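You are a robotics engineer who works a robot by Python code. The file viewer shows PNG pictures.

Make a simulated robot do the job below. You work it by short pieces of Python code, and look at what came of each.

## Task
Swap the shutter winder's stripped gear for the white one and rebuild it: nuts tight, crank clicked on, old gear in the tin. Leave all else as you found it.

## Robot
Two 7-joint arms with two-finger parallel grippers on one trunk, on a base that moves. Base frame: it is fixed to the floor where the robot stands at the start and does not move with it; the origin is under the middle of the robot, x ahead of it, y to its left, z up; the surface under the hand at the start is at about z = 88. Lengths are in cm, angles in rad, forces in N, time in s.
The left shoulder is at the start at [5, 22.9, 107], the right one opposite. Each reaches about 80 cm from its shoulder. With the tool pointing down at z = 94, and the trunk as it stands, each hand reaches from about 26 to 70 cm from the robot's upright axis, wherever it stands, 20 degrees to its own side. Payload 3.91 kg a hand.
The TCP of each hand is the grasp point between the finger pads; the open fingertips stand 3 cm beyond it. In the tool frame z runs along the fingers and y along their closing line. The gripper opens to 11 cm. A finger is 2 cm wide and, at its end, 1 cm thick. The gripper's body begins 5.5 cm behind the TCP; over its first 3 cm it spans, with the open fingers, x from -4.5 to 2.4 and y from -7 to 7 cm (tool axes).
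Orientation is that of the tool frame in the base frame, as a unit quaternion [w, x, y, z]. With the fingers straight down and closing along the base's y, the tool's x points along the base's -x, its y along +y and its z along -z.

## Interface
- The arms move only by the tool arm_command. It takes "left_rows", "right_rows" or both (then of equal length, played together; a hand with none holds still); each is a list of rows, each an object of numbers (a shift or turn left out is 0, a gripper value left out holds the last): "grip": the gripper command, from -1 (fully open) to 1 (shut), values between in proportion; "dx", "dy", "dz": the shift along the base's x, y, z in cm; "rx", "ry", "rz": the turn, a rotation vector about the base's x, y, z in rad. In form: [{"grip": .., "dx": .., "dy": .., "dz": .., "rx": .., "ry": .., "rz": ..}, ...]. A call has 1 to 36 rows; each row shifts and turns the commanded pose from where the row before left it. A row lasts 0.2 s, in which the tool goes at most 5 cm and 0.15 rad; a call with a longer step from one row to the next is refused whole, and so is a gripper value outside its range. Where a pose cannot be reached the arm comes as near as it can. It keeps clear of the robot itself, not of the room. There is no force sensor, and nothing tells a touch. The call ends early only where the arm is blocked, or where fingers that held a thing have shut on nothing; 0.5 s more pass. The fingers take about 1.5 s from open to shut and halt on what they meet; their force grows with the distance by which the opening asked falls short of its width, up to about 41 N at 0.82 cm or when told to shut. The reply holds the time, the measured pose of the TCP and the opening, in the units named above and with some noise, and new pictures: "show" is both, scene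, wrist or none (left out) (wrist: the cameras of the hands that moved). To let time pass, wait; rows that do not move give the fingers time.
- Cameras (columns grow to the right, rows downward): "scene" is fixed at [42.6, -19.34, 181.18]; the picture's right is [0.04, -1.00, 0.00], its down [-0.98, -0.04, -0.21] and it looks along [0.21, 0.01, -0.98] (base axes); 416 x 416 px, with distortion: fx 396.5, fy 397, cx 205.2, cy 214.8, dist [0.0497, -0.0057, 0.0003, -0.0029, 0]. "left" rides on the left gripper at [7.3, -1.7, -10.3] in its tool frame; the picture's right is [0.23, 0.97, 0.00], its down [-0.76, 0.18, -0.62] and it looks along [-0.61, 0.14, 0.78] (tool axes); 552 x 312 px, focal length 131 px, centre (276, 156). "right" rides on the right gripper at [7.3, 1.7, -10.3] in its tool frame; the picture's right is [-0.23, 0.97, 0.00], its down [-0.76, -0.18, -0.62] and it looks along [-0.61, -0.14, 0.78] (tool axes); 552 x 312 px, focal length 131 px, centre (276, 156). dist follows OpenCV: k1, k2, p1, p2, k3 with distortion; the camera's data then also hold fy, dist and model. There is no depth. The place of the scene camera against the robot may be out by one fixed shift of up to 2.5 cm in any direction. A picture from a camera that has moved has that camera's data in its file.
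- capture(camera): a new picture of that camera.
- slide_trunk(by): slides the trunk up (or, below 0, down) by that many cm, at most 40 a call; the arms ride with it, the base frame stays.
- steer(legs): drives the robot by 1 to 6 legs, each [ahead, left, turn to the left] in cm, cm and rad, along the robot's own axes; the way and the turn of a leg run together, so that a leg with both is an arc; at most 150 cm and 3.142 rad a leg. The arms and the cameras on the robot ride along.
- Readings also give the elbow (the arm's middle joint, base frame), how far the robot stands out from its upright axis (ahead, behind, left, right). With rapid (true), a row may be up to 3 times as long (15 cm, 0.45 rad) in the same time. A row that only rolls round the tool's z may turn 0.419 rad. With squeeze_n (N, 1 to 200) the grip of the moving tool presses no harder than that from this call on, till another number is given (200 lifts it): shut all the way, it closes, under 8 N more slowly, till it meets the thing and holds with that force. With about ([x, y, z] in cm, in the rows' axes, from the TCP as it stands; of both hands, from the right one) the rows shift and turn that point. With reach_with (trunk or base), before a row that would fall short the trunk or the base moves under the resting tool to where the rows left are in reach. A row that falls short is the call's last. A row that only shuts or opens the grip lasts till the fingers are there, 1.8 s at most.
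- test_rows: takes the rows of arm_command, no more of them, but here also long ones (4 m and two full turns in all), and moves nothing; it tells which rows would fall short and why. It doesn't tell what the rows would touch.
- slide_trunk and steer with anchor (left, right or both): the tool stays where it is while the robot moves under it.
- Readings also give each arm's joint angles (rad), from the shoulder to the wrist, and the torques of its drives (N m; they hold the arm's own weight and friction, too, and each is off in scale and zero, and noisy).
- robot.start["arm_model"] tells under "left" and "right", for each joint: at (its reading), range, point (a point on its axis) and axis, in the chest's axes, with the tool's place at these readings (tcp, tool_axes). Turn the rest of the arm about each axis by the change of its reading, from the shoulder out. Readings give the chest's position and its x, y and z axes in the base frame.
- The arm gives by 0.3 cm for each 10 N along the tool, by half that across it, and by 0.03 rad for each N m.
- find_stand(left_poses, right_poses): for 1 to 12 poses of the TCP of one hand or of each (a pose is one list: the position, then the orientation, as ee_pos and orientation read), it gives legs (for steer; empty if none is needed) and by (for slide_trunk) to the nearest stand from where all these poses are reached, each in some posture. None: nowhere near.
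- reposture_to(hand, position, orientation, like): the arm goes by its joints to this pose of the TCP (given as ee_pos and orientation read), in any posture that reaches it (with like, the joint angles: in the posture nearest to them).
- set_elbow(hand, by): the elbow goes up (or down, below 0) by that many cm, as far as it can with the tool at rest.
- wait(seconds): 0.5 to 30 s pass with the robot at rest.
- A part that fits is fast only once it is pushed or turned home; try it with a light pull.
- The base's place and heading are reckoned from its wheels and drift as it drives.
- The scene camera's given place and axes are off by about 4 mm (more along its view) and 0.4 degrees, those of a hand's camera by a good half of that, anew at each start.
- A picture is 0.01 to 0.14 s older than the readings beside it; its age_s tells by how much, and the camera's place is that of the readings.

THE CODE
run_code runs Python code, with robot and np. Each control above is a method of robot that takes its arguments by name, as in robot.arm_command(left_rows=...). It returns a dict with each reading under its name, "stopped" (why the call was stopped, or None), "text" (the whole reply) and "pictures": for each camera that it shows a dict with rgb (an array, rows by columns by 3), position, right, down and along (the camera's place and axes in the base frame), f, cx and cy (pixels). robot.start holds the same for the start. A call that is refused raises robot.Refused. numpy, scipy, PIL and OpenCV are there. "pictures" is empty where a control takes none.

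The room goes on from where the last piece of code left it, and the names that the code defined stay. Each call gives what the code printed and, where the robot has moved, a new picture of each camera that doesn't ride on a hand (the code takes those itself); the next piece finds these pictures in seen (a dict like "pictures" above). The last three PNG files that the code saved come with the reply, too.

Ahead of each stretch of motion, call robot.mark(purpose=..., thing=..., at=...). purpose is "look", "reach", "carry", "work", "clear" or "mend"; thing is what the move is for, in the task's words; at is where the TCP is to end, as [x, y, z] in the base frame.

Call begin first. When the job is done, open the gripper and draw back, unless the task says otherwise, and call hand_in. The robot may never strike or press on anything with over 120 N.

Request:
begin()

```text
The code runs in /workdir/runs/start0.
t: 0.0
left_ee_pos: [44.94, -3.1, 107.92]
left_orientation: [0.0, 0.0, 1.0, 0.0]
left_finger_gap: 10.99
left_joint angles: [1.873, 0.075, -1.328, 1.264, -1.351, 1.906, -1.878]
left_joint torques: [14.42, 1.08, 5.65, -1.03, 0.05, -0.05, 0.07]
left_elbow: [34.44, 23.31, 116.76]
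right_ee_pos: [35.78, -47.04, 101.57]
right_orientation: [-0.001, 0.001, 1.0, 0.0]
right_finger_gap: 11.01
right_joint angles: [0.019, 1.812, 0.222, 1.789, 1.861, -1.745, 0.269]
right_joint torques: [7.33, 11.44, 9.0, -1.82, -0.02, 0.01, -0.01]
right_elbow: [6.72, -53.11, 114.84]
trunk travel left (down, up): [-29.0, 21.3]
robot x, y, heading: [0.35, -0.4, -0.005]
stands out: [49.4, 29.5, 29.8, 59.2]
chest position: [-0.05, -0.01, 106.98]
chest axes: [[1.0, 0.0, 0.0], [0.0, 1.0, 0.0], [0.0, 0.0, 1.0]]
at 0 s; pictures: scene
```

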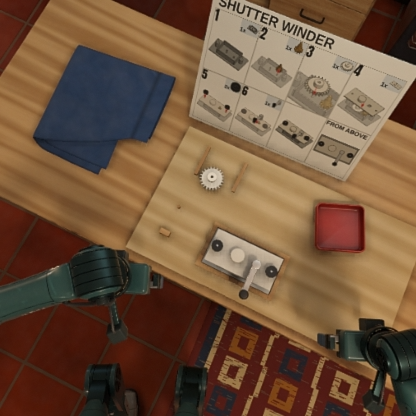

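```python
from PIL import Image
import cv2
print(robot.start.keys())
print(robot.start['text'])
print(robot.start['arm_model'])
def save(img,name,scale=1,box=None):
    im=Image.fromarray(img)
    if box: im=im.crop(box)
    im=im.resize((int(im.width*scale),int(im.height*scale)),Image.LANCZOS)
    im.save(name)
r=robot.capture(camera='scene')
print(r.keys())
sc=r['pictures']['scene']
print({k:v for k,v in sc.items() if k!='rgb'})
save(sc['rgb'],'a.png',3)
save(sc['rgb'],'b.png',5,(180,0,416,200))
save(sc['rgb'],'c.png',7,(150,140,300,310))
```

```text
dict_keys(['stopped', 'text', 't', 'left_ee_pos', 'left_orientation', 'left_finger_gap', 'left_joint angles', 'left_joint torques', 'left_elbow', 'right_ee_pos', 'right_orientation', 'right_finger_gap', 'right_joint angles', 'right_joint torques', 'right_elbow', 'trunk travel left (down, up)', 'robot x, y, heading', 'stands out', 'chest position', 'chest axes', 'pictures', 'arm_model'])
t: 0.0
left_ee_pos: [44.94, -3.1, 107.92]
left_orientation: [0.0, 0.0, 1.0, 0.0]
left_finger_gap: 10.99
left_joint angles: [1.873, 0.075, -1.328, 1.264, -1.351, 1.906, -1.878]
left_joint torques: [14.42, 1.08, 5.65, -1.03, 0.05, -0.05, 0.07]
left_elbow: [34.44, 23.31, 116.76]
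right_ee_pos: [35.78, -47.04, 101.57]
right_orientation: [-0.001, 0.001, 1.0, 0.0]
right_finger_gap: 11.01
right_joint angles: [0.019, 1.812, 0.222, 1.789, 1.861, -1.745, 0.269]
right_joint torques: [7.33, 11.44, 9.0, -1.82, -0.02, 0.01, -0.01]
right_elbow: [6.72, -53.11, 114.84]
trunk travel left (down, up): [-29.0, 21.3]
robot x, y, heading: [0.35, -0.4, -0.005]
stands out: [49.4, 29.5, 29.8, 59.2]
chest position: [-0.05, -0.01, 106.98]
chest axes: [[1.0, 0.0, 0.0], [0.0, 1.0, 0.0], [0.0, 0.0, 1.0]]
{'left': {'at': [1.87187, 0.07418, -1.32802, 1.26362, -1.35071, 1.90555, -1.87728], 'range': [[-1.15192, 2.96706], [-0.40143, 2.56563], [-2.56563, 2.56563], [0.03491, 2.51327], [-2.86234, 2.86234], [-2.00713, 2.00713], [-3.00197, 3.00197]], 'point': [[5.0, 16.46, 0.0], [5.0, 22.9, 0.0], [13.86, 23.59, 2.75], [34.52, 23.26, 9.67], [39.08, 15.35, 13.24], [44.9, -3.02, 19.94], [44.9, -3.02, 14.44]], 'axis': [[0.0, -1.0, 0.0], [-0.2966, 0.0, 0.955], [-0.9524, -0.0741, -0.2958], [0.3049, -0.2398, -0.9217], [-0.2855, 0.9003, -0.3286], [0.9532, 0.3022, -0.0001], [0.0001, 0.0, 1.0]], 'slides': [False, False, False, False, False, False, False], 'tcp': [44.9, -3.02, 0.94], 'tool_axes': [[-1.0, -0.0006, 0.0001], [-0.0006, 1.0, 0.0], [-0.0001, 0.0, -1.0]]}, 'right': {'at': [0.0185, 1.81113, 0.22113, 1.78844, 1.86122, -1.74585, 0.26878], 'range': [[-1.15192, 2.96706], [-0.40143, 2.56563], [-2.56563, 2.56563], [0.03491, 2.51327], [-2.86234, 2.86234], [-2.00713, 2.00713], [-3.00197, 3.00197]], 'point': [[5.0, -16.46, 0.0], [5.0, -22.9, 0.0], [4.96, -31.93, 2.21], [6.81, -52.9, 7.84], [16.33, -52.28, 10.08], [35.7, -46.96, 13.63], [35.71, -46.96, 8.13]], 'axis': [[0.0, -1.0, 0.0], [-0.9998, 0.0, -0.0185], [-0.0044, -0.9712, 0.238], [-0.2368, 0.2323, 0.9434], [0.9496, 0.2607, 0.1742], [0.2647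, -0.9643, 0.0003], [0.0001, -0.0003, -1.0]], 'slides': [False, False, False, False, False, False, False], 'tcp': [35.71, -46.96, -5.37], 'tool_axes': [[-1.0, 0.0009, -0.0001], [0.0009, 1.0, -0.0003], [0.0001, -0.0003, -1.0]]}}
dict_keys(['stopped', 'text', 'taken', 'pictures'])
{'position': array([ 42.6 , -19.34, 181.18]), 'right': array([ 0.0444, -0.999 ,  0.    ]), 'down': array([-0.9761, -0.0434, -0.2131]), 'along': array([ 0.2129,  0.0095, -0.977 ]), 'f': 396.5, 'cx': 205.2, 'cy': 214.8, 'fy': 397.0, 'dist': array([ 0.0497, -0.0057,  0.0003, -0.0029,  0.    ]), 'model': 'radial', 'age_s': 0.031}
at 0 s; pictures: a.png, b.png, c.png
```

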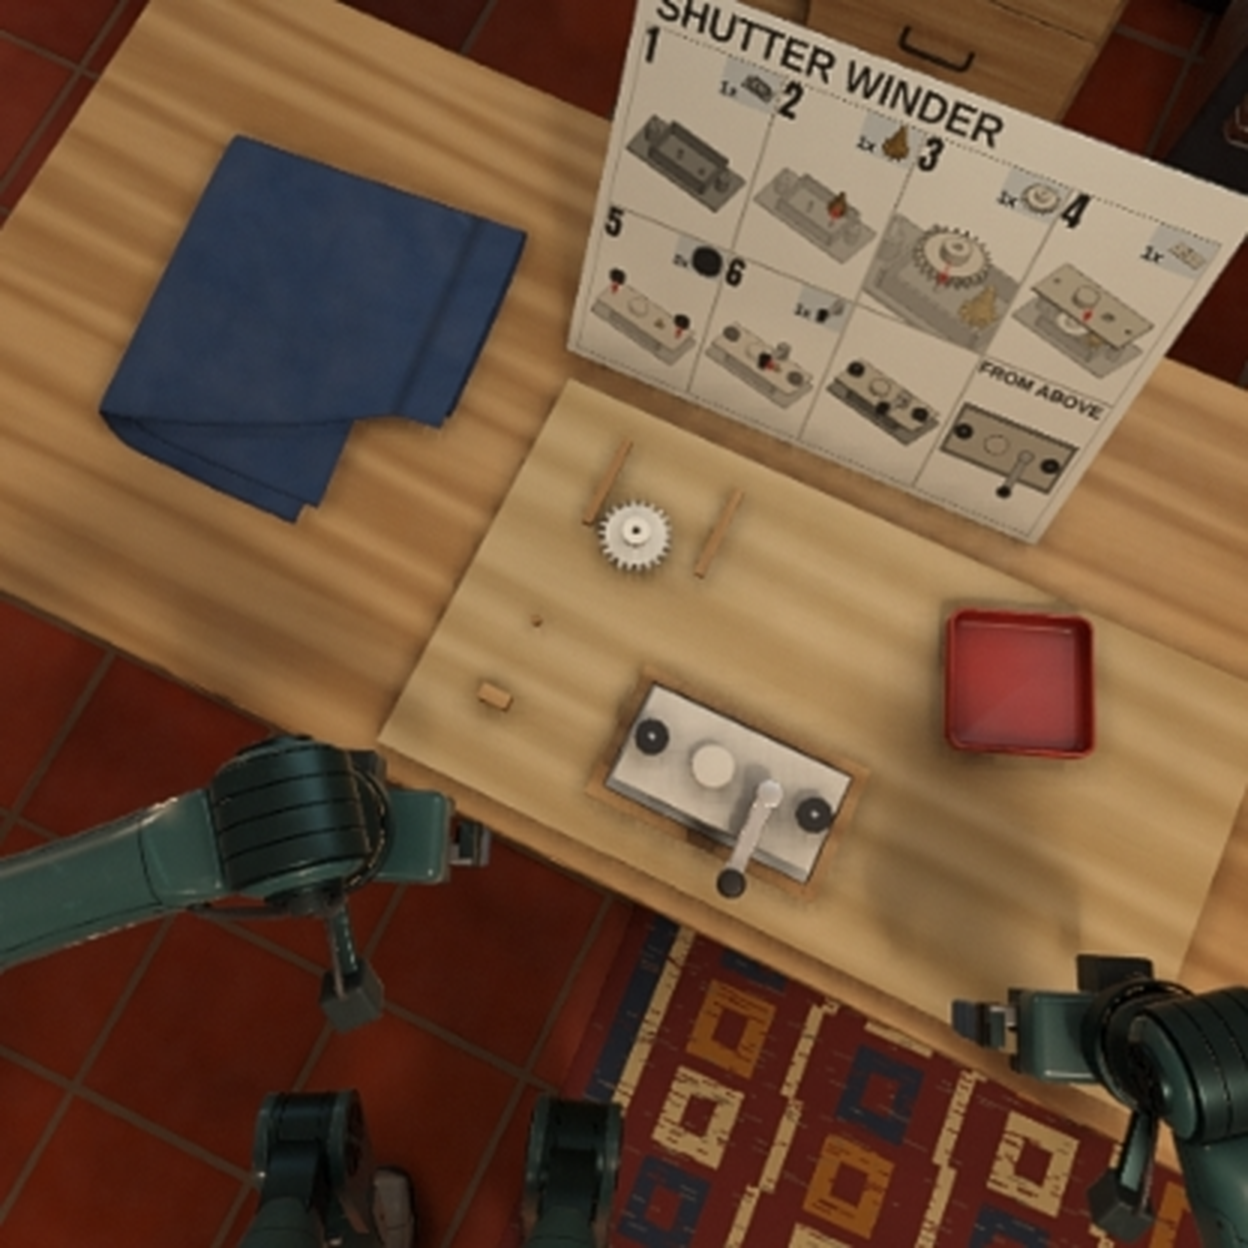

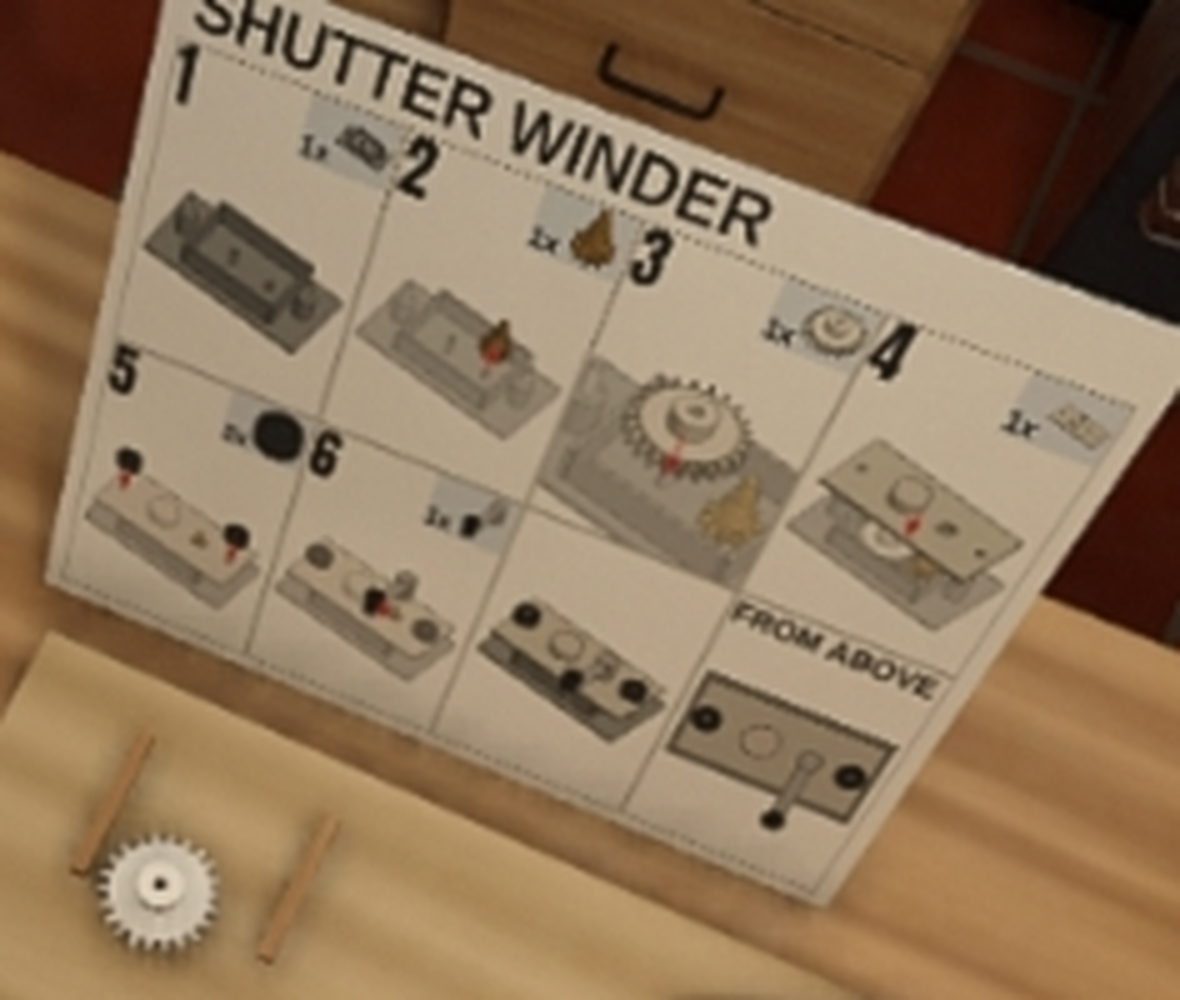

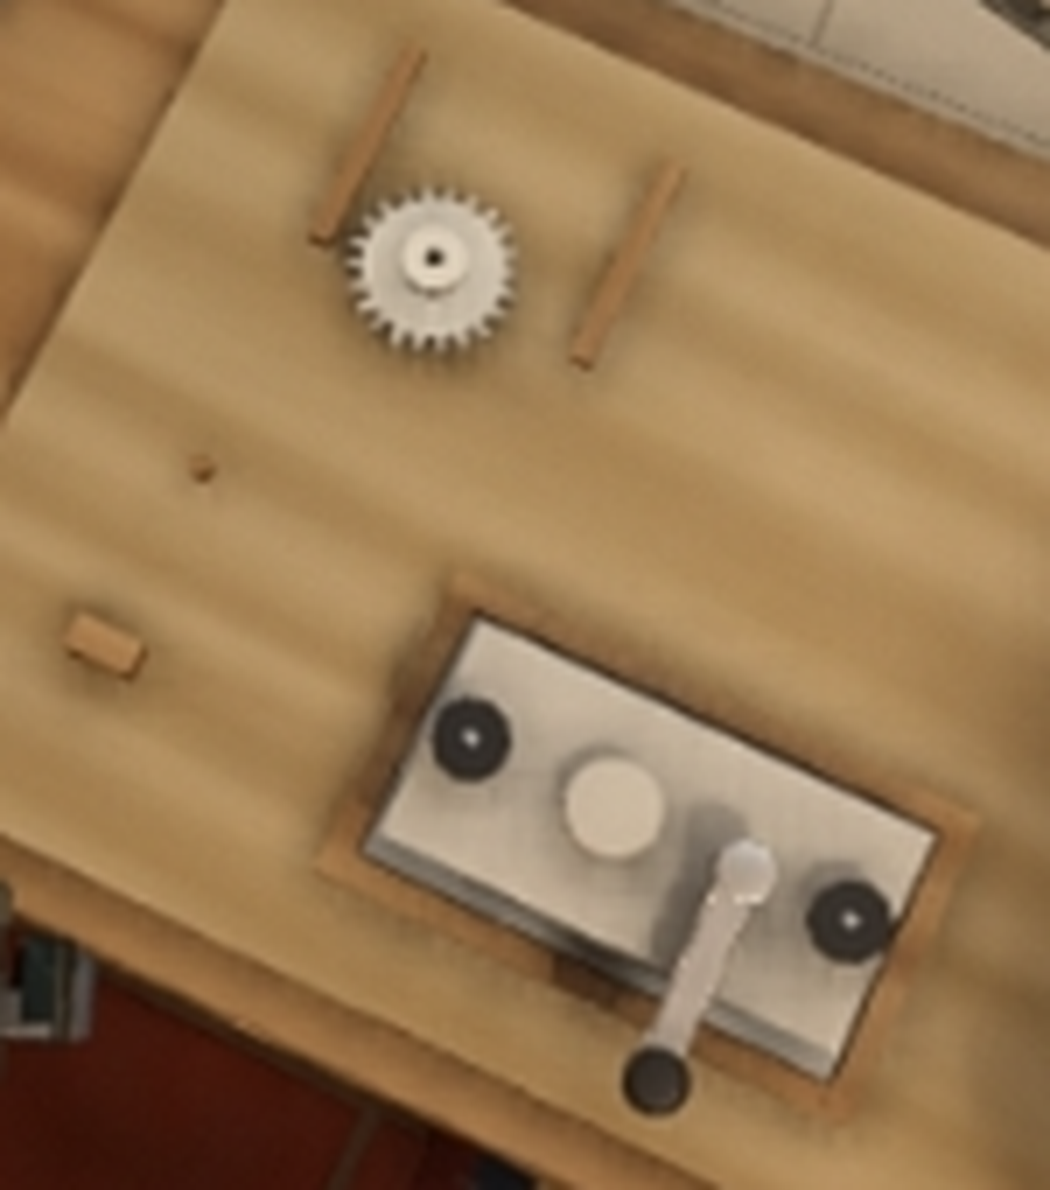

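```python
def cap(cam,n=1):
    ims=[]
    for i in range(n):
        p=robot.capture(camera=cam)['pictures'][cam]
        ims.append(p['rgb'].astype(float))
    p=dict(p); p['rgb']=np.clip(np.mean(ims,0)+.5,0,255).astype(np.uint8)
    return p
S0=cap('scene',8)
L0=cap('left',4);R0=cap('right',4)
for p in (L0,R0): print({k:v for k,v in p.items() if k!='rgb'})
save(L0['rgb'],'a.png',2.5)
save(R0['rgb'],'b.png',2.5)
save(S0['rgb'],'c.png',6,(180,0,416,200))
```

```text
{'position': array([ 37.53,  -4.76, 118.2 ]), 'right': array([-0.2286,  0.9735, -0.0015]), 'down': array([0.7608, 0.1796, 0.6236]), 'along': array([ 0.6073,  0.1415, -0.7818]), 'f': 131.4, 'cx': 276.0, 'cy': 156.0, 'age_s': 0.033}
{'position': array([ 28.34, -45.24, 112.09]), 'right': array([ 0.2288,  0.9734, -0.0011]), 'down': array([ 0.7612, -0.1782,  0.6235]), 'along': array([ 0.6067, -0.1435, -0.7818]), 'f': 131.4, 'cx': 276.0, 'cy': 156.0, 'age_s': 0.04}
at 0 s; pictures: a.png, b.png, c.png
```

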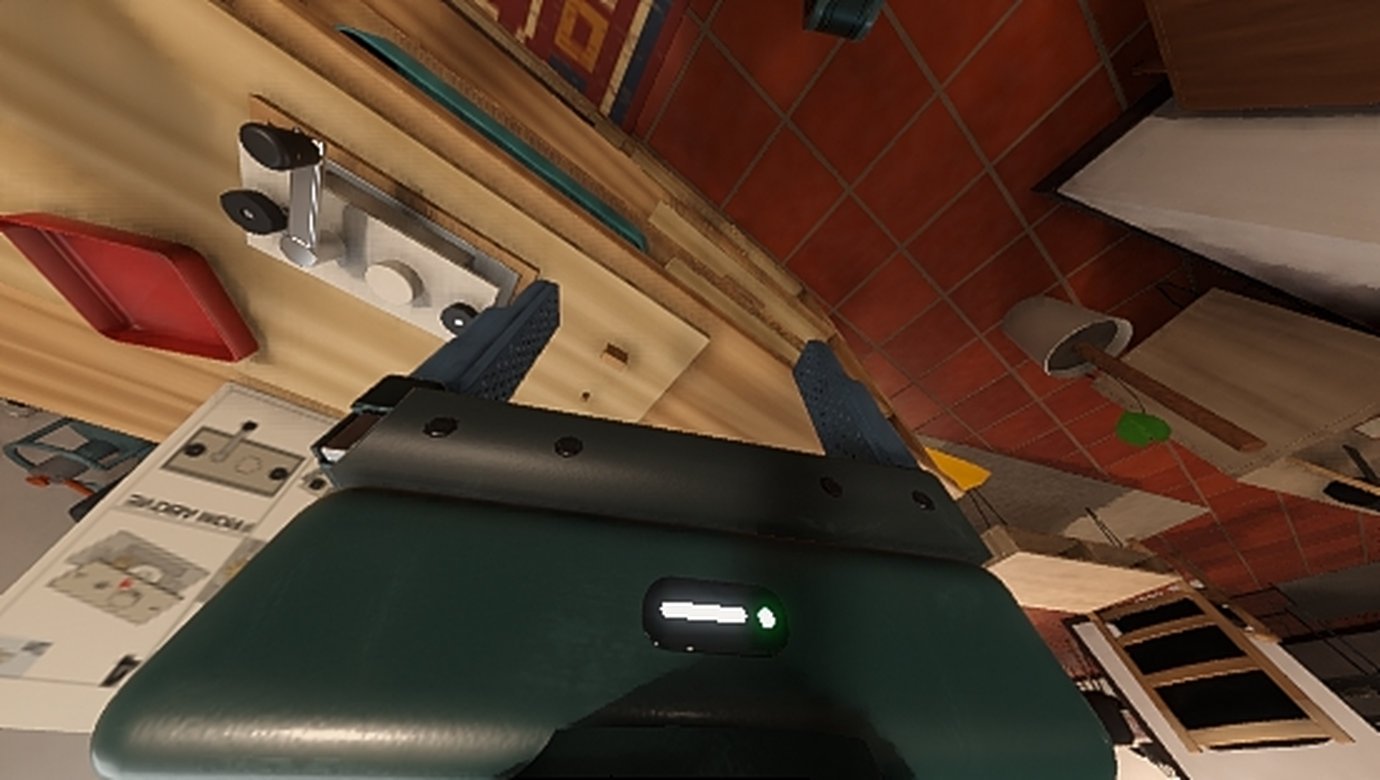

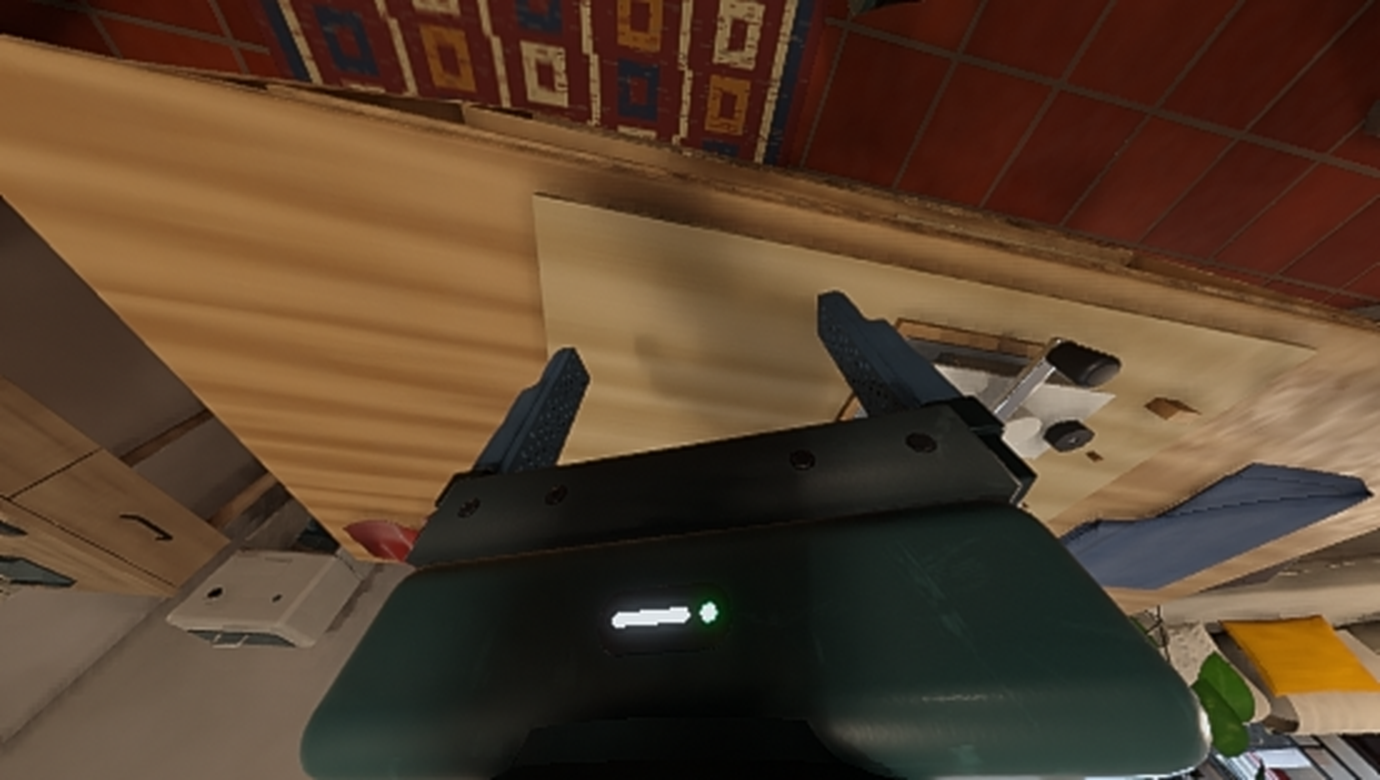

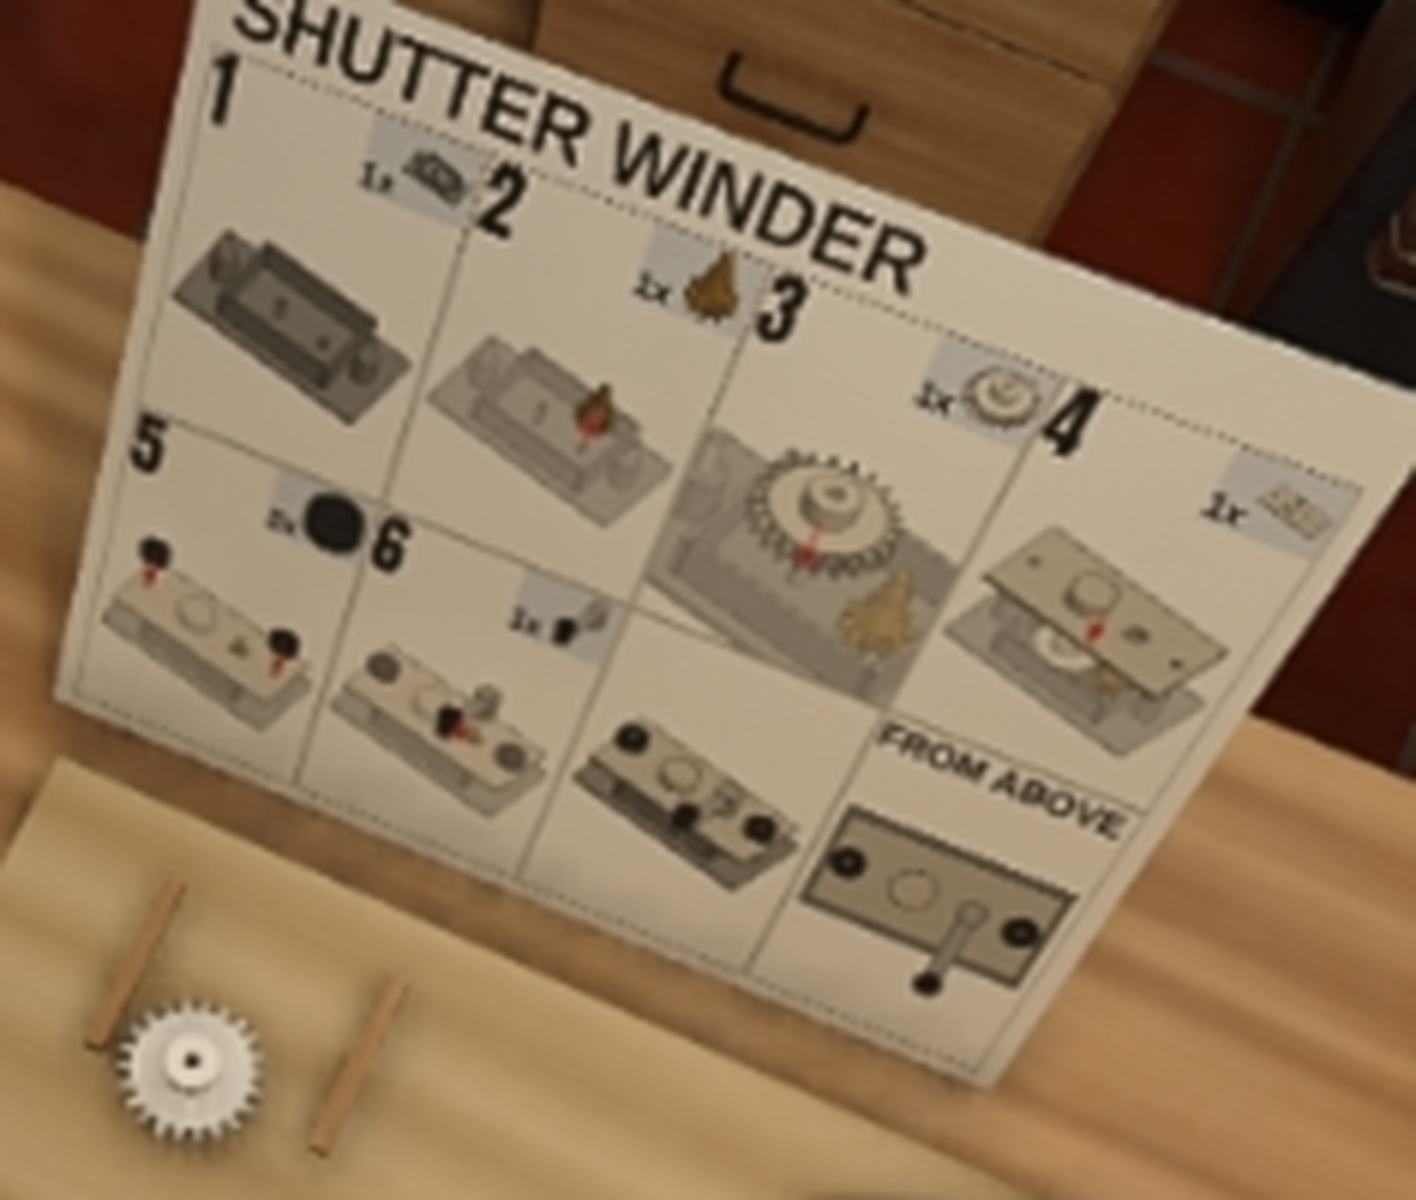

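```python
from PIL import ImageDraw
def zoom(p,box,scale,name,pts=None,grid=10,gain=1.0):
    img=p['rgb'] if isinstance(p,dict) else p
    if gain!=1.0: img=np.clip(255*(img/255.)**(1/gain),0,255).astype(np.uint8)
    im=Image.fromarray(img).crop(box)
    im=im.resize((int(im.width*scale),int(im.height*scale)),Image.BICUBIC)
    d=ImageDraw.Draw(im)
    # pixel-centre coordinates: pixel i spans i-.5..i+.5
    X=lambda u:(u+.5-box[0])*scale; Y=lambda v:(v+.5-box[1])*scale
    if grid:
        for u in range((box[0]//grid+1)*grid,box[2],grid):
            d.line([(X(u),0),(X(u),8)],fill=(0,255,255)); d.text((X(u)+2,8),str(u),fill=(0,255,255))
            for v in range((box[1]//grid+1)*grid,box[3],grid):
                d.ellipse([X(u)-1,Y(v)-1,X(u)+1,Y(v)+1],fill=(0,255,255))
        for v in range((box[1]//grid+1)*grid,box[3],grid):
            d.line([(0,Y(v)),(8,Y(v))],fill=(0,255,255)); d.text((10,Y(v)-5),str(v),fill=(0,255,255))
    if pts is not None:
        for q in pts:
            q=np.array(q)
            if q.ndim==1:
                d.line([(X(q[0])-5,Y(q[1])),(X(q[0])+5,Y(q[1]))],fill=(255,0,0)); d.line([(X(q[0]),Y(q[1])-5),(X(q[0]),Y(q[1])+5)],fill=(255,0,0))
            else:
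                d.line([(X(a),Y(b)) for a,b in q],fill=(0,255,0))
    im.save(name)
zoom(L0,(80,25,260,175),7,'a.png')
zoom(R0,(325,115,495,200),8,'b.png')
zoom(S0,(190,215,295,310),11,'c.png')
```

```text
at 0 s; pictures: a.png, b.png, c.png
```

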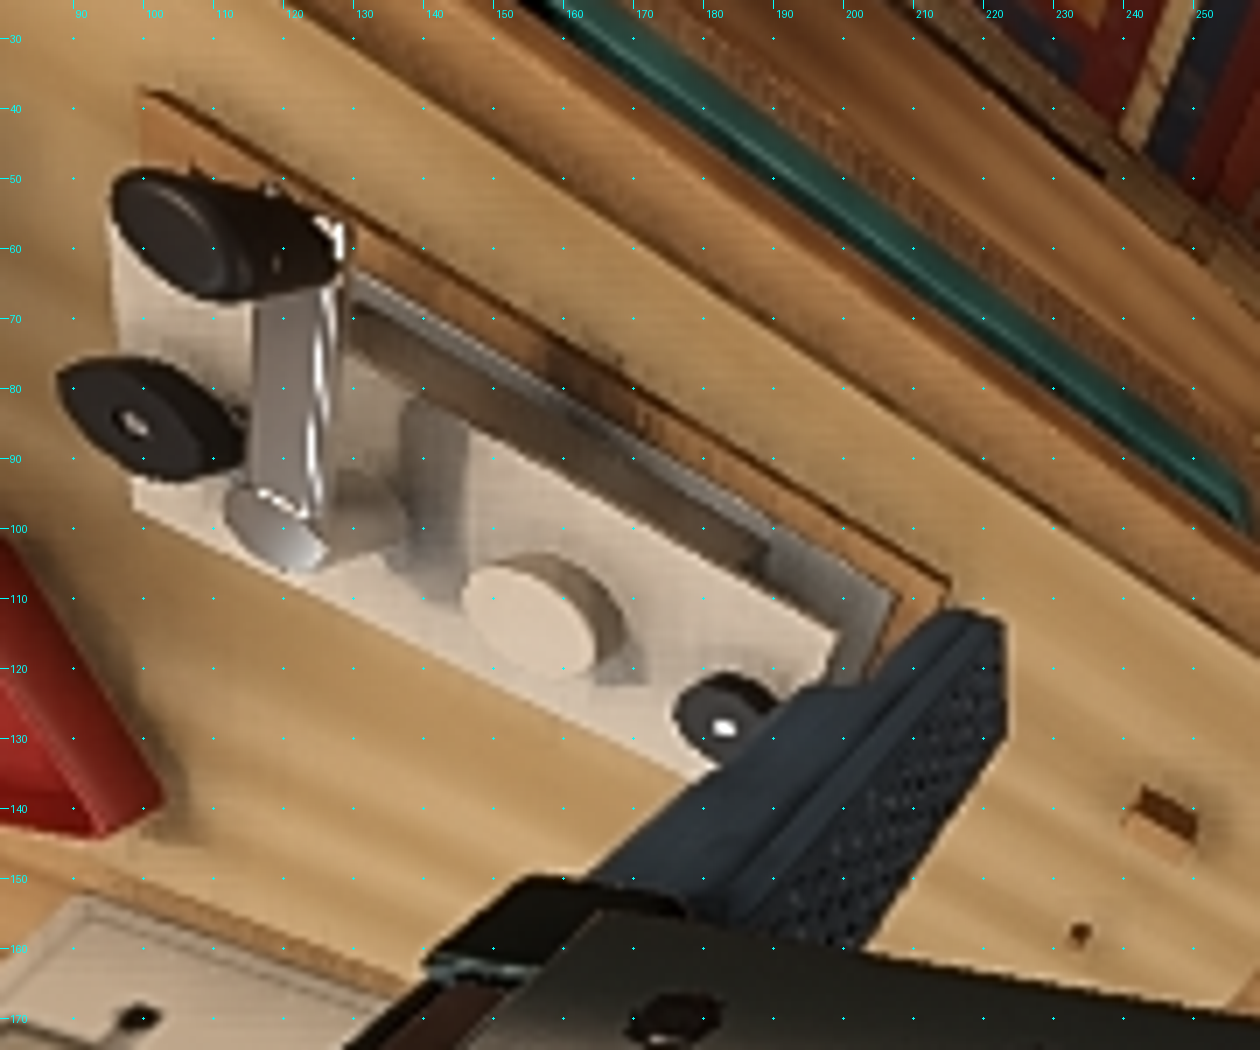

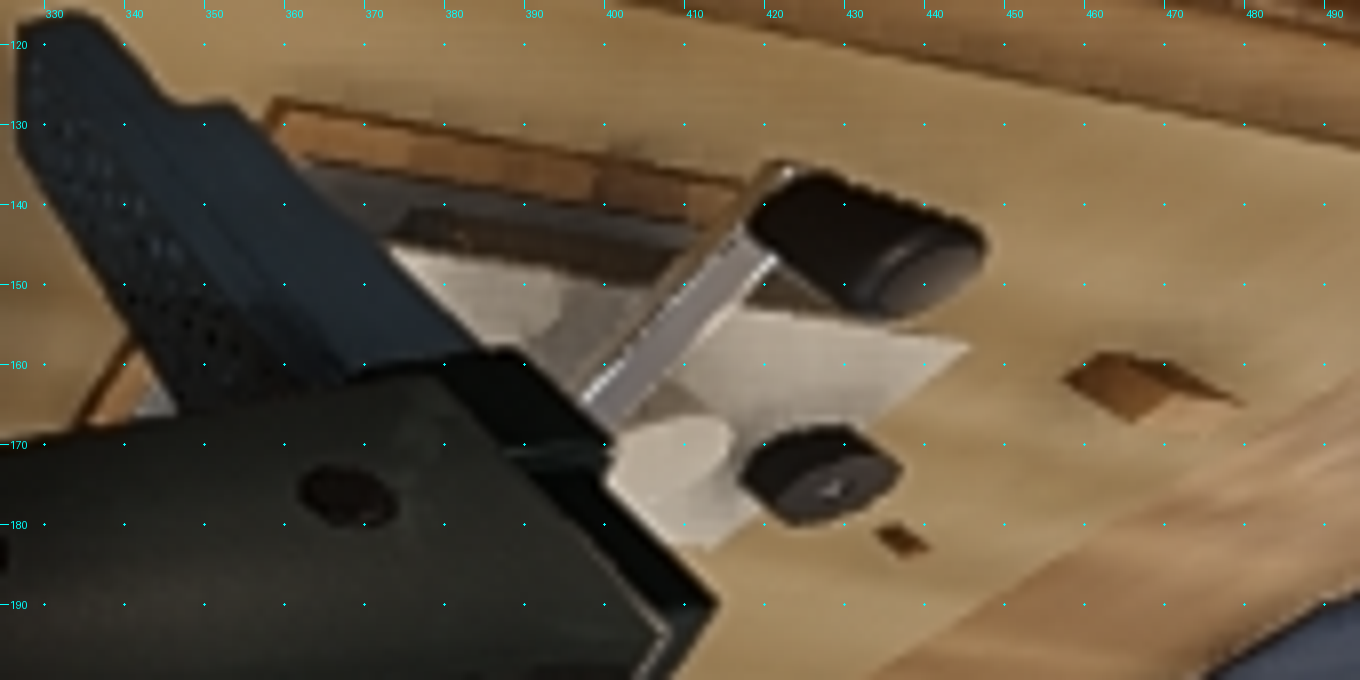

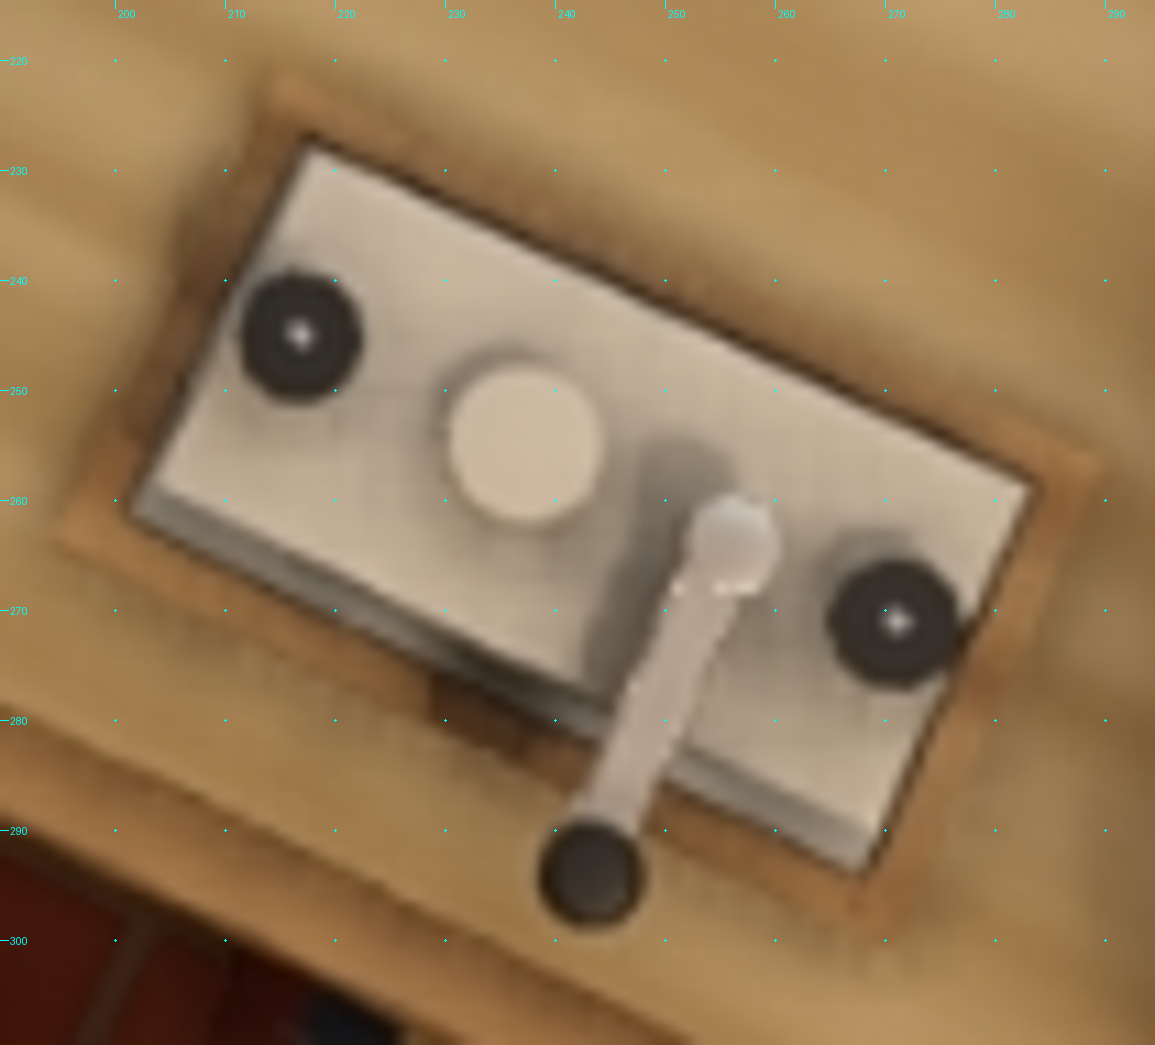

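```python
from scipy.optimize import least_squares
from scipy.spatial.transform import Rotation as Rot
np.set_printoptions(precision=3,suppress=True,linewidth=150)
SH=np.zeros(3)
def camR(p):
    M=np.array([p['right'],p['down'],p['along']],float)
    U,_,Vt=np.linalg.svd(M); return U@Vt
def campos(p): return np.array(p['position'],float)+(SH if 'dist' in p else 0)
def proj(p,X):
    X=np.array(X,float); c=(X-campos(p))@camR(p).T
    x=c[...,0]/c[...,2]; y=c[...,1]/c[...,2]
    if 'dist' in p:
        k1,k2,p1,p2,k3=p['dist']; r2=x*x+y*y; k=1+k1*r2+k2*r2*r2
        x,y=x*k+2*p1*x*y+p2*(r2+2*x*x), y*k+p1*(r2+2*y*y)+2*p2*x*y
    return np.stack([p['f']*x+p['cx']-.5,p.get('fy',p['f'])*y+p['cy']-.5],-1)
def ray(p,uv):
    x=(uv[0]+.5-p['cx'])/p['f']; y=(uv[1]+.5-p['cy'])/p.get('fy',p['f'])
    if 'dist' in p:
        x,y=cv2.undistortPoints(np.array([[[x,y]]]),np.eye(3),np.array(p['dist']))[0,0]
    d=np.array([x,y,1])@camR(p); return campos(p),d/np.linalg.norm(d)
def onz(p,uv,z):
    o,d=ray(p,uv); return o+d*(z-o[2])/d[2]
def tri(obs):
    A=np.zeros((3,3));b=np.zeros(3)
    for p,uv in obs:
        o,d=ray(p,uv); M=np.eye(3)-np.outer(d,d); A+=M;b+=M@o
    X=np.linalg.solve(A,b)
    r=least_squares(lambda X:np.concatenate([proj(p,X)-uv for p,uv in obs]),X)
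    return r.x,r.fun
F={'studA':[(S0,(216.8,244.9)),(L0,(183,128.4)),(R0,(428.6,175.5))],
'studB':[(S0,(271.1,271.0)),(L0,(98.7,84.8))],
'cknob':[(S0,(243.5,294.3)),(L0,(104,57)),(R0,(440,149))],
'covNL':[(S0,(202.8,258)),(L0,(199.4,115)),(R0,(445.8,158))],
'covFR':[(S0,(283.3,258.8)),(L0,(98.3,97.3))],
'knob':[(S0,(237.2,255)),(L0,(155,113.3))],
'hub':[(S0,(256.3,264)),(L0,(118.5,100))],
'frNR':[(S0,(269.5,300)),(L0,(99.5,37.5)),(R0,(359.5,127.8))],
'peg':[(S0,(178.6,206.5)),(L0,(233.8,158)),(R0,(437,182))],
'boardNL':[(S0,(126.5,246)),(L0,(283,136)),(R0,(526,139.5))]}
def f(s):
    global SH; SH=s
    return np.concatenate([tri(o)[1] for o in F.values()])
r=least_squares(f,np.array([.1,.1,.1]),diff_step=1e-2);SH=r.x;print(SH)
for k,o in F.items(): print(k,*tri(o))
for k,o in F.items():
    if len(o)==3: print(k,*tri(o[1:]))
```

```text
[-1.01   1.251  0.841]
studA [ 53.88  -20.223  94.155] [-0.097  0.025 -0.364  0.704  0.034 -0.735]
studB [ 48.632 -32.468  93.782] [0.105 0.307 0.034 0.196]
cknob [ 43.323 -25.969  97.486] [-0.749 -0.014 -1.023  1.64  -0.066 -1.899]
covNL [ 51.032 -17.366  92.708] [ 0.546 -0.154 -0.322  1.159  0.256 -1.329]
covFR [ 51.691 -35.399  92.332] [-0.041 -0.104 -0.017 -0.074]
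knob [ 51.833 -24.913  93.767] [0.138 0.24  0.077 0.184]
hub [ 49.906 -29.009  95.153] [0.092 0.214 0.039 0.143]
frNR [ 42.494 -32.758  89.969] [ 0.047  0.002 -0.353  0.704  0.07  -0.892]
peg [ 63.339 -10.889  89.82 ] [ 0.034 -0.131 -0.305  0.479  0.123 -0.64 ]
boardNL [53.5    0.807 89.224] [-0.022 -0.424 -0.32   0.     0.109 -0.391]
studA [ 53.879 -20.216  94.153] [-0.323  0.699  0.069 -0.754]
cknob [ 43.32  -25.947  97.485] [-0.829  1.661  0.133 -1.95 ]
covNL [ 51.036 -17.406  92.725] [-0.568  1.166  0.093 -1.22 ]
frNR [ 42.495 -32.761  89.968] [-0.365  0.704  0.05  -0.888]
peg [ 63.38  -10.878  89.81 ] [-0.26   0.572  0.055 -0.575]
boardNL [53.574  0.878 89.198] [-0.13   0.252  0.013 -0.223]
at 0 s; pictures: none, as the robot has not moved
```

```python
for k,uv,z in [('bNL',(126.5,246),89.2),('bFL',(189.5,126),89.2),('gear',(211.6,178),90),('gearhub',(211.6,176.4),91),('tinNL',(315,248),92),('tinFL',(315.5,203),92),('tinFR',(364,205),92),('tinNR',(365,252),92),('block',(164.5,231.5),91),('sheetL',(189,115.5),88),('sheetR',(344.5,180.5),88),('edge1',(0,199),88),('edge2',(300,340),88),('rail1a',(209.7,147.5),90),('rail1b',(196,173),90),('rail2a',(246.2,163.5),90),('rail2b',(233,191),90)]:
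    X=onz(S0,uv,z); th=-0.405
    print(k,X,np.round([X[0]*np.cos(th)+X[1]*np.sin(th),-X[0]*np.sin(th)+X[1]*np.cos(th)],1))
print(onz(R0,(213,77.5),89.2))
def ortho(p,z,c,half,ppc,th=-0.405):
    n=np.array([np.cos(th),np.sin(th),0]); l=np.array([-np.sin(th),np.cos(th),0])
    hn,hl=half if hasattr(half,'__len__') else (half,half)
    a=np.arange(-hl*ppc,hl*ppc+1)/ppc; b=np.arange(-hn*ppc,hn*ppc+1)/ppc
    A,B=np.meshgrid(a,b)
    X=np.array([c[0],c[1],z])-A[...,None]*l-B[...,None]*n
    uv=proj(p,X).astype(np.float32)
    return cv2.remap(p['rgb'],uv[...,0],uv[...,1],cv2.INTER_CUBIC)
Image.fromarray(ortho(S0,89.2,(57,-28),(26,40),16)).save('a.png')
# sheet rectified
src=np.float32([[189.3,115.8],[344.6,180.6],[419,65.5],[215,-13]])
H=cv2.getPerspectiveTransform(np.float32([[0,1000],[1400,1000],[1400,0],[0,0]]),src)
w=cv2.warpPerspective(S0['rgb'],H,(1400,1000),flags=cv2.INTER_LANCZOS4|cv2.WARP_INVERSE_MAP)
w=cv2.addWeighted(w,2.0,cv2.GaussianBlur(w,(0,0),7),-1.0,0)
Image.fromarray(w).save('b.png')
```

```text
bNL [53.404  0.798 89.2  ] [48.8 21.8]
bFL [ 84.294 -12.383  89.2  ] [82.4 21.8]
gear [ 70.698 -18.47   90.   ] [72.3 10.9]
gearhub [ 70.782 -18.45   91.   ] [72.3 10.9]
tinNL [ 54.492 -42.663  92.   ] [ 66.9 -17.7]
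tinFL [ 65.049 -42.942  92.   ] [ 76.7 -13.8]
tinFR [ 65.061 -54.127  92.   ] [ 81.1 -24.1]
tinNR [ 54.11  -53.891  92.   ] [ 71.  -28.2]
block [56.925 -8.055 91.   ] [55.5 15. ]
sheetL [ 87.708 -12.037  88.   ] [85.4 23.5]
sheetR [ 72.11  -51.223  88.   ] [ 86.5 -18.7]
edge1 [63.663 32.206 88.   ] [45.8 54.7]
edge2 [ 34.07 -39.99  88.  ] [ 47.1 -23.3]
rail1a [ 78.497 -17.688  90.   ] [79.1 14.7]
rail1b [ 71.792 -14.633  90.   ] [71.8 14.8]
rail2a [ 74.761 -26.765  90.   ] [79.3  4.9]
rail2b [ 67.67  -23.747  90.   ] [71.6  4.8]
[ 29.255 -55.195  89.2  ]
at 0 s; pictures: a.png, b.png
```

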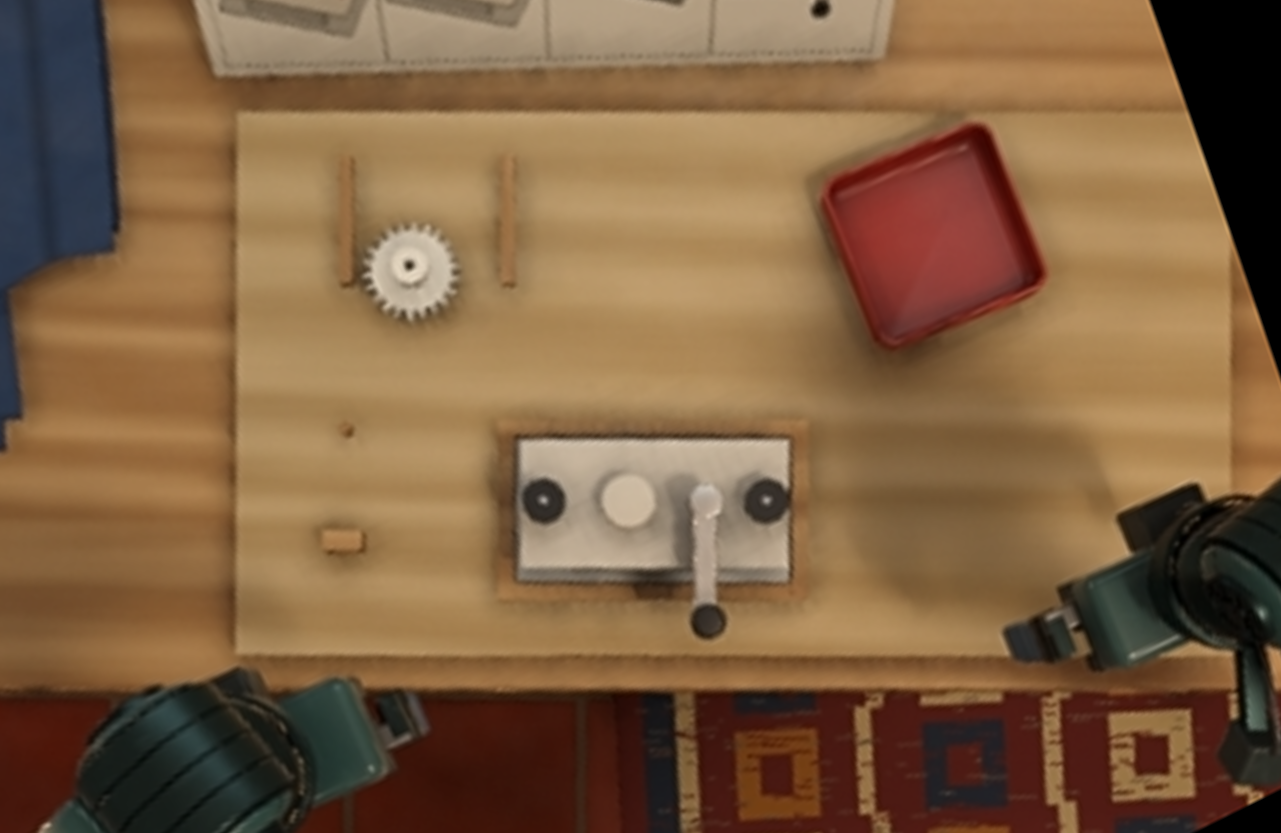

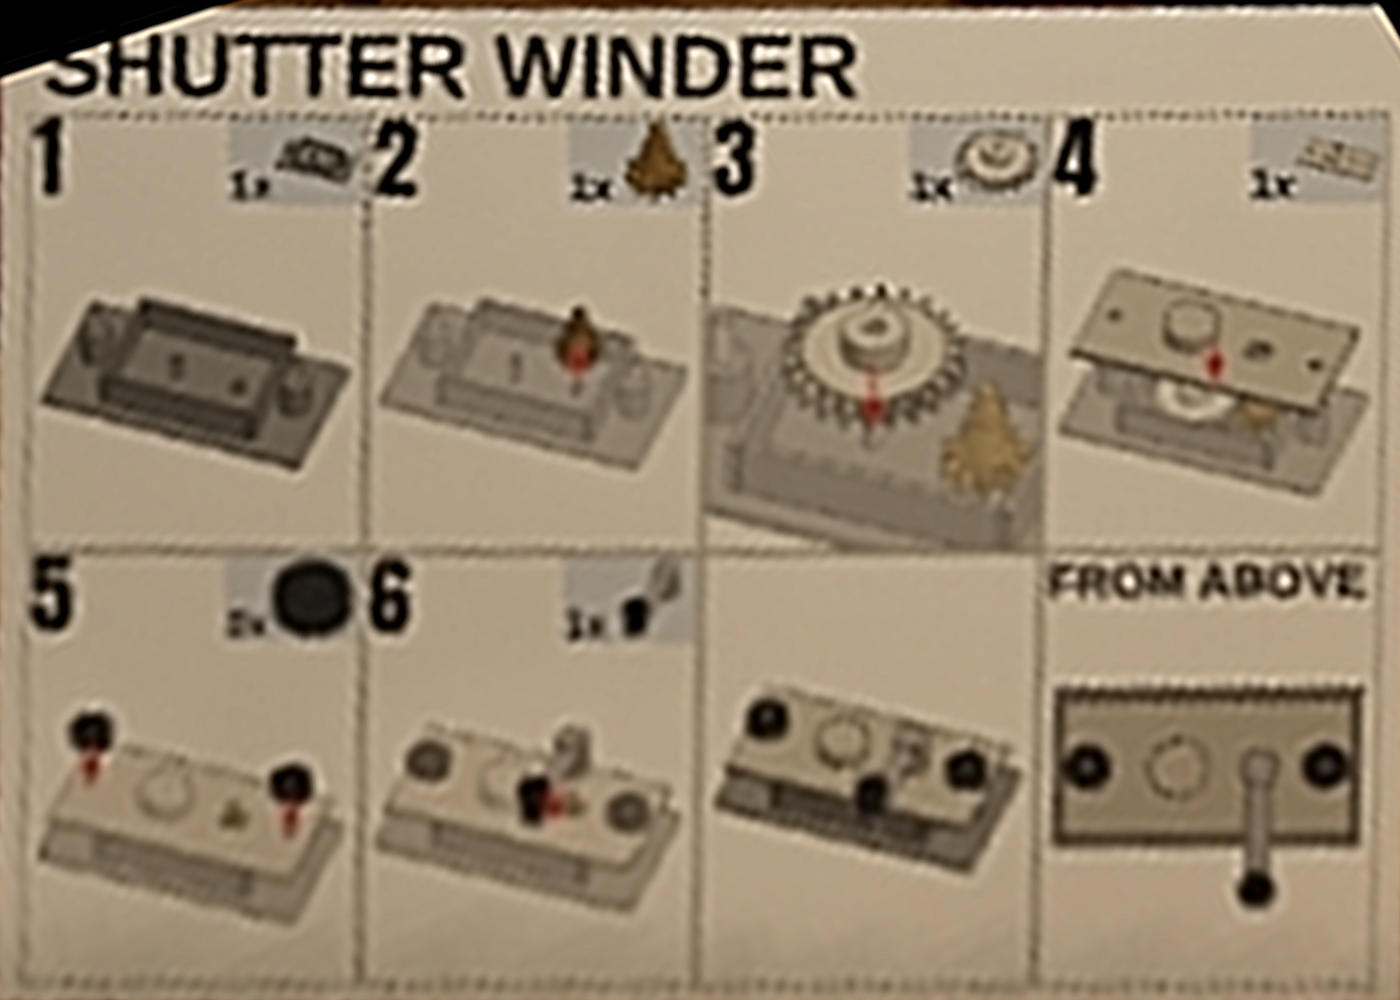

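```python
TH=-0.405
RT=Rot.from_euler('z',TH).as_matrix()
def W(n,l,z): return RT@np.array([n,l,z],float)
def T(X): return np.array(X,float)@RT
for k,o in F.items(): print(k,T(tri(o)[0]))
print('wheel',onz(S0,(192,366),25),onz(S0,(103,364),25))
robot.mark(purpose='reach',thing='crank',at=list(map(float,W(57.3,-7,97))))
r=robot.steer(legs=[[17.2,3.6,-0.405]])
print(r['text']); last=r
S1=cap('scene',4);L1=cap('left',6);R1=cap('right',6)
save(L1['rgb'],'a.png',2.5);save(R1['rgb'],'b.png',2.5)
print(T(r['left_ee_pos']),T(r['right_ee_pos']))
```

```text
studA [57.49   2.643 94.155]
studB [ 57.491 -10.68   93.782]
cknob [50.051 -6.798 97.486]
covNL [53.746  4.146 92.708]
covFR [ 61.457 -12.169  92.332]
knob [57.456 -2.474 93.767]
hub [57.298 -6.999 95.153]
frNR [ 51.964 -13.365  89.969]
peg [62.506 14.949 89.82 ]
boardNL [48.854 21.822 89.224]
wheel [ 18.04  -14.472  25.   ] [17.492 18.48  25.   ]
t: 1.9
left_ee_pos: [57.36, -21.15, 107.94]
left_orientation: [0.0, 0.209, 0.978, 0.001]
left_finger_gap: 10.99
left_joint angles: [1.873, 0.073, -1.328, 1.264, -1.351, 1.906, -1.876]
left_joint torques: [13.84, 1.31, 5.99, -1.07, 0.02, -0.05, 0.11]
left_elbow: [58.55, 7.31, 116.82]
right_ee_pos: [31.1, -57.55, 101.73]
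right_orientation: [0.0, 0.209, 0.978, 0.0]
right_finger_gap: 11.01
right_joint angles: [0.019, 1.812, 0.222, 1.789, 1.861, -1.745, 0.269]
right_joint torques: [6.76, 11.68, 9.05, -1.72, 0.01, 0.0, -0.05]
right_elbow: [2.2, -51.13, 114.77]
trunk travel left (down, up): [-29.0, 21.3]
robot x, y, heading: [18.1, -0.08, -0.424]
stands out: [49.4, 29.5, 29.8, 59.2]
chest position: [17.73, 0.04, 107.08]
chest axes: [[0.9127, -0.4087, -0.0002], [0.4087, 0.9127, 0.0001], [0.0002, -0.0002, 1.0]]
[ 61.053   3.162 107.94 ] [ 51.26 -40.64 101.73]
at 2 s; pictures: scene, a.png, b.png
```

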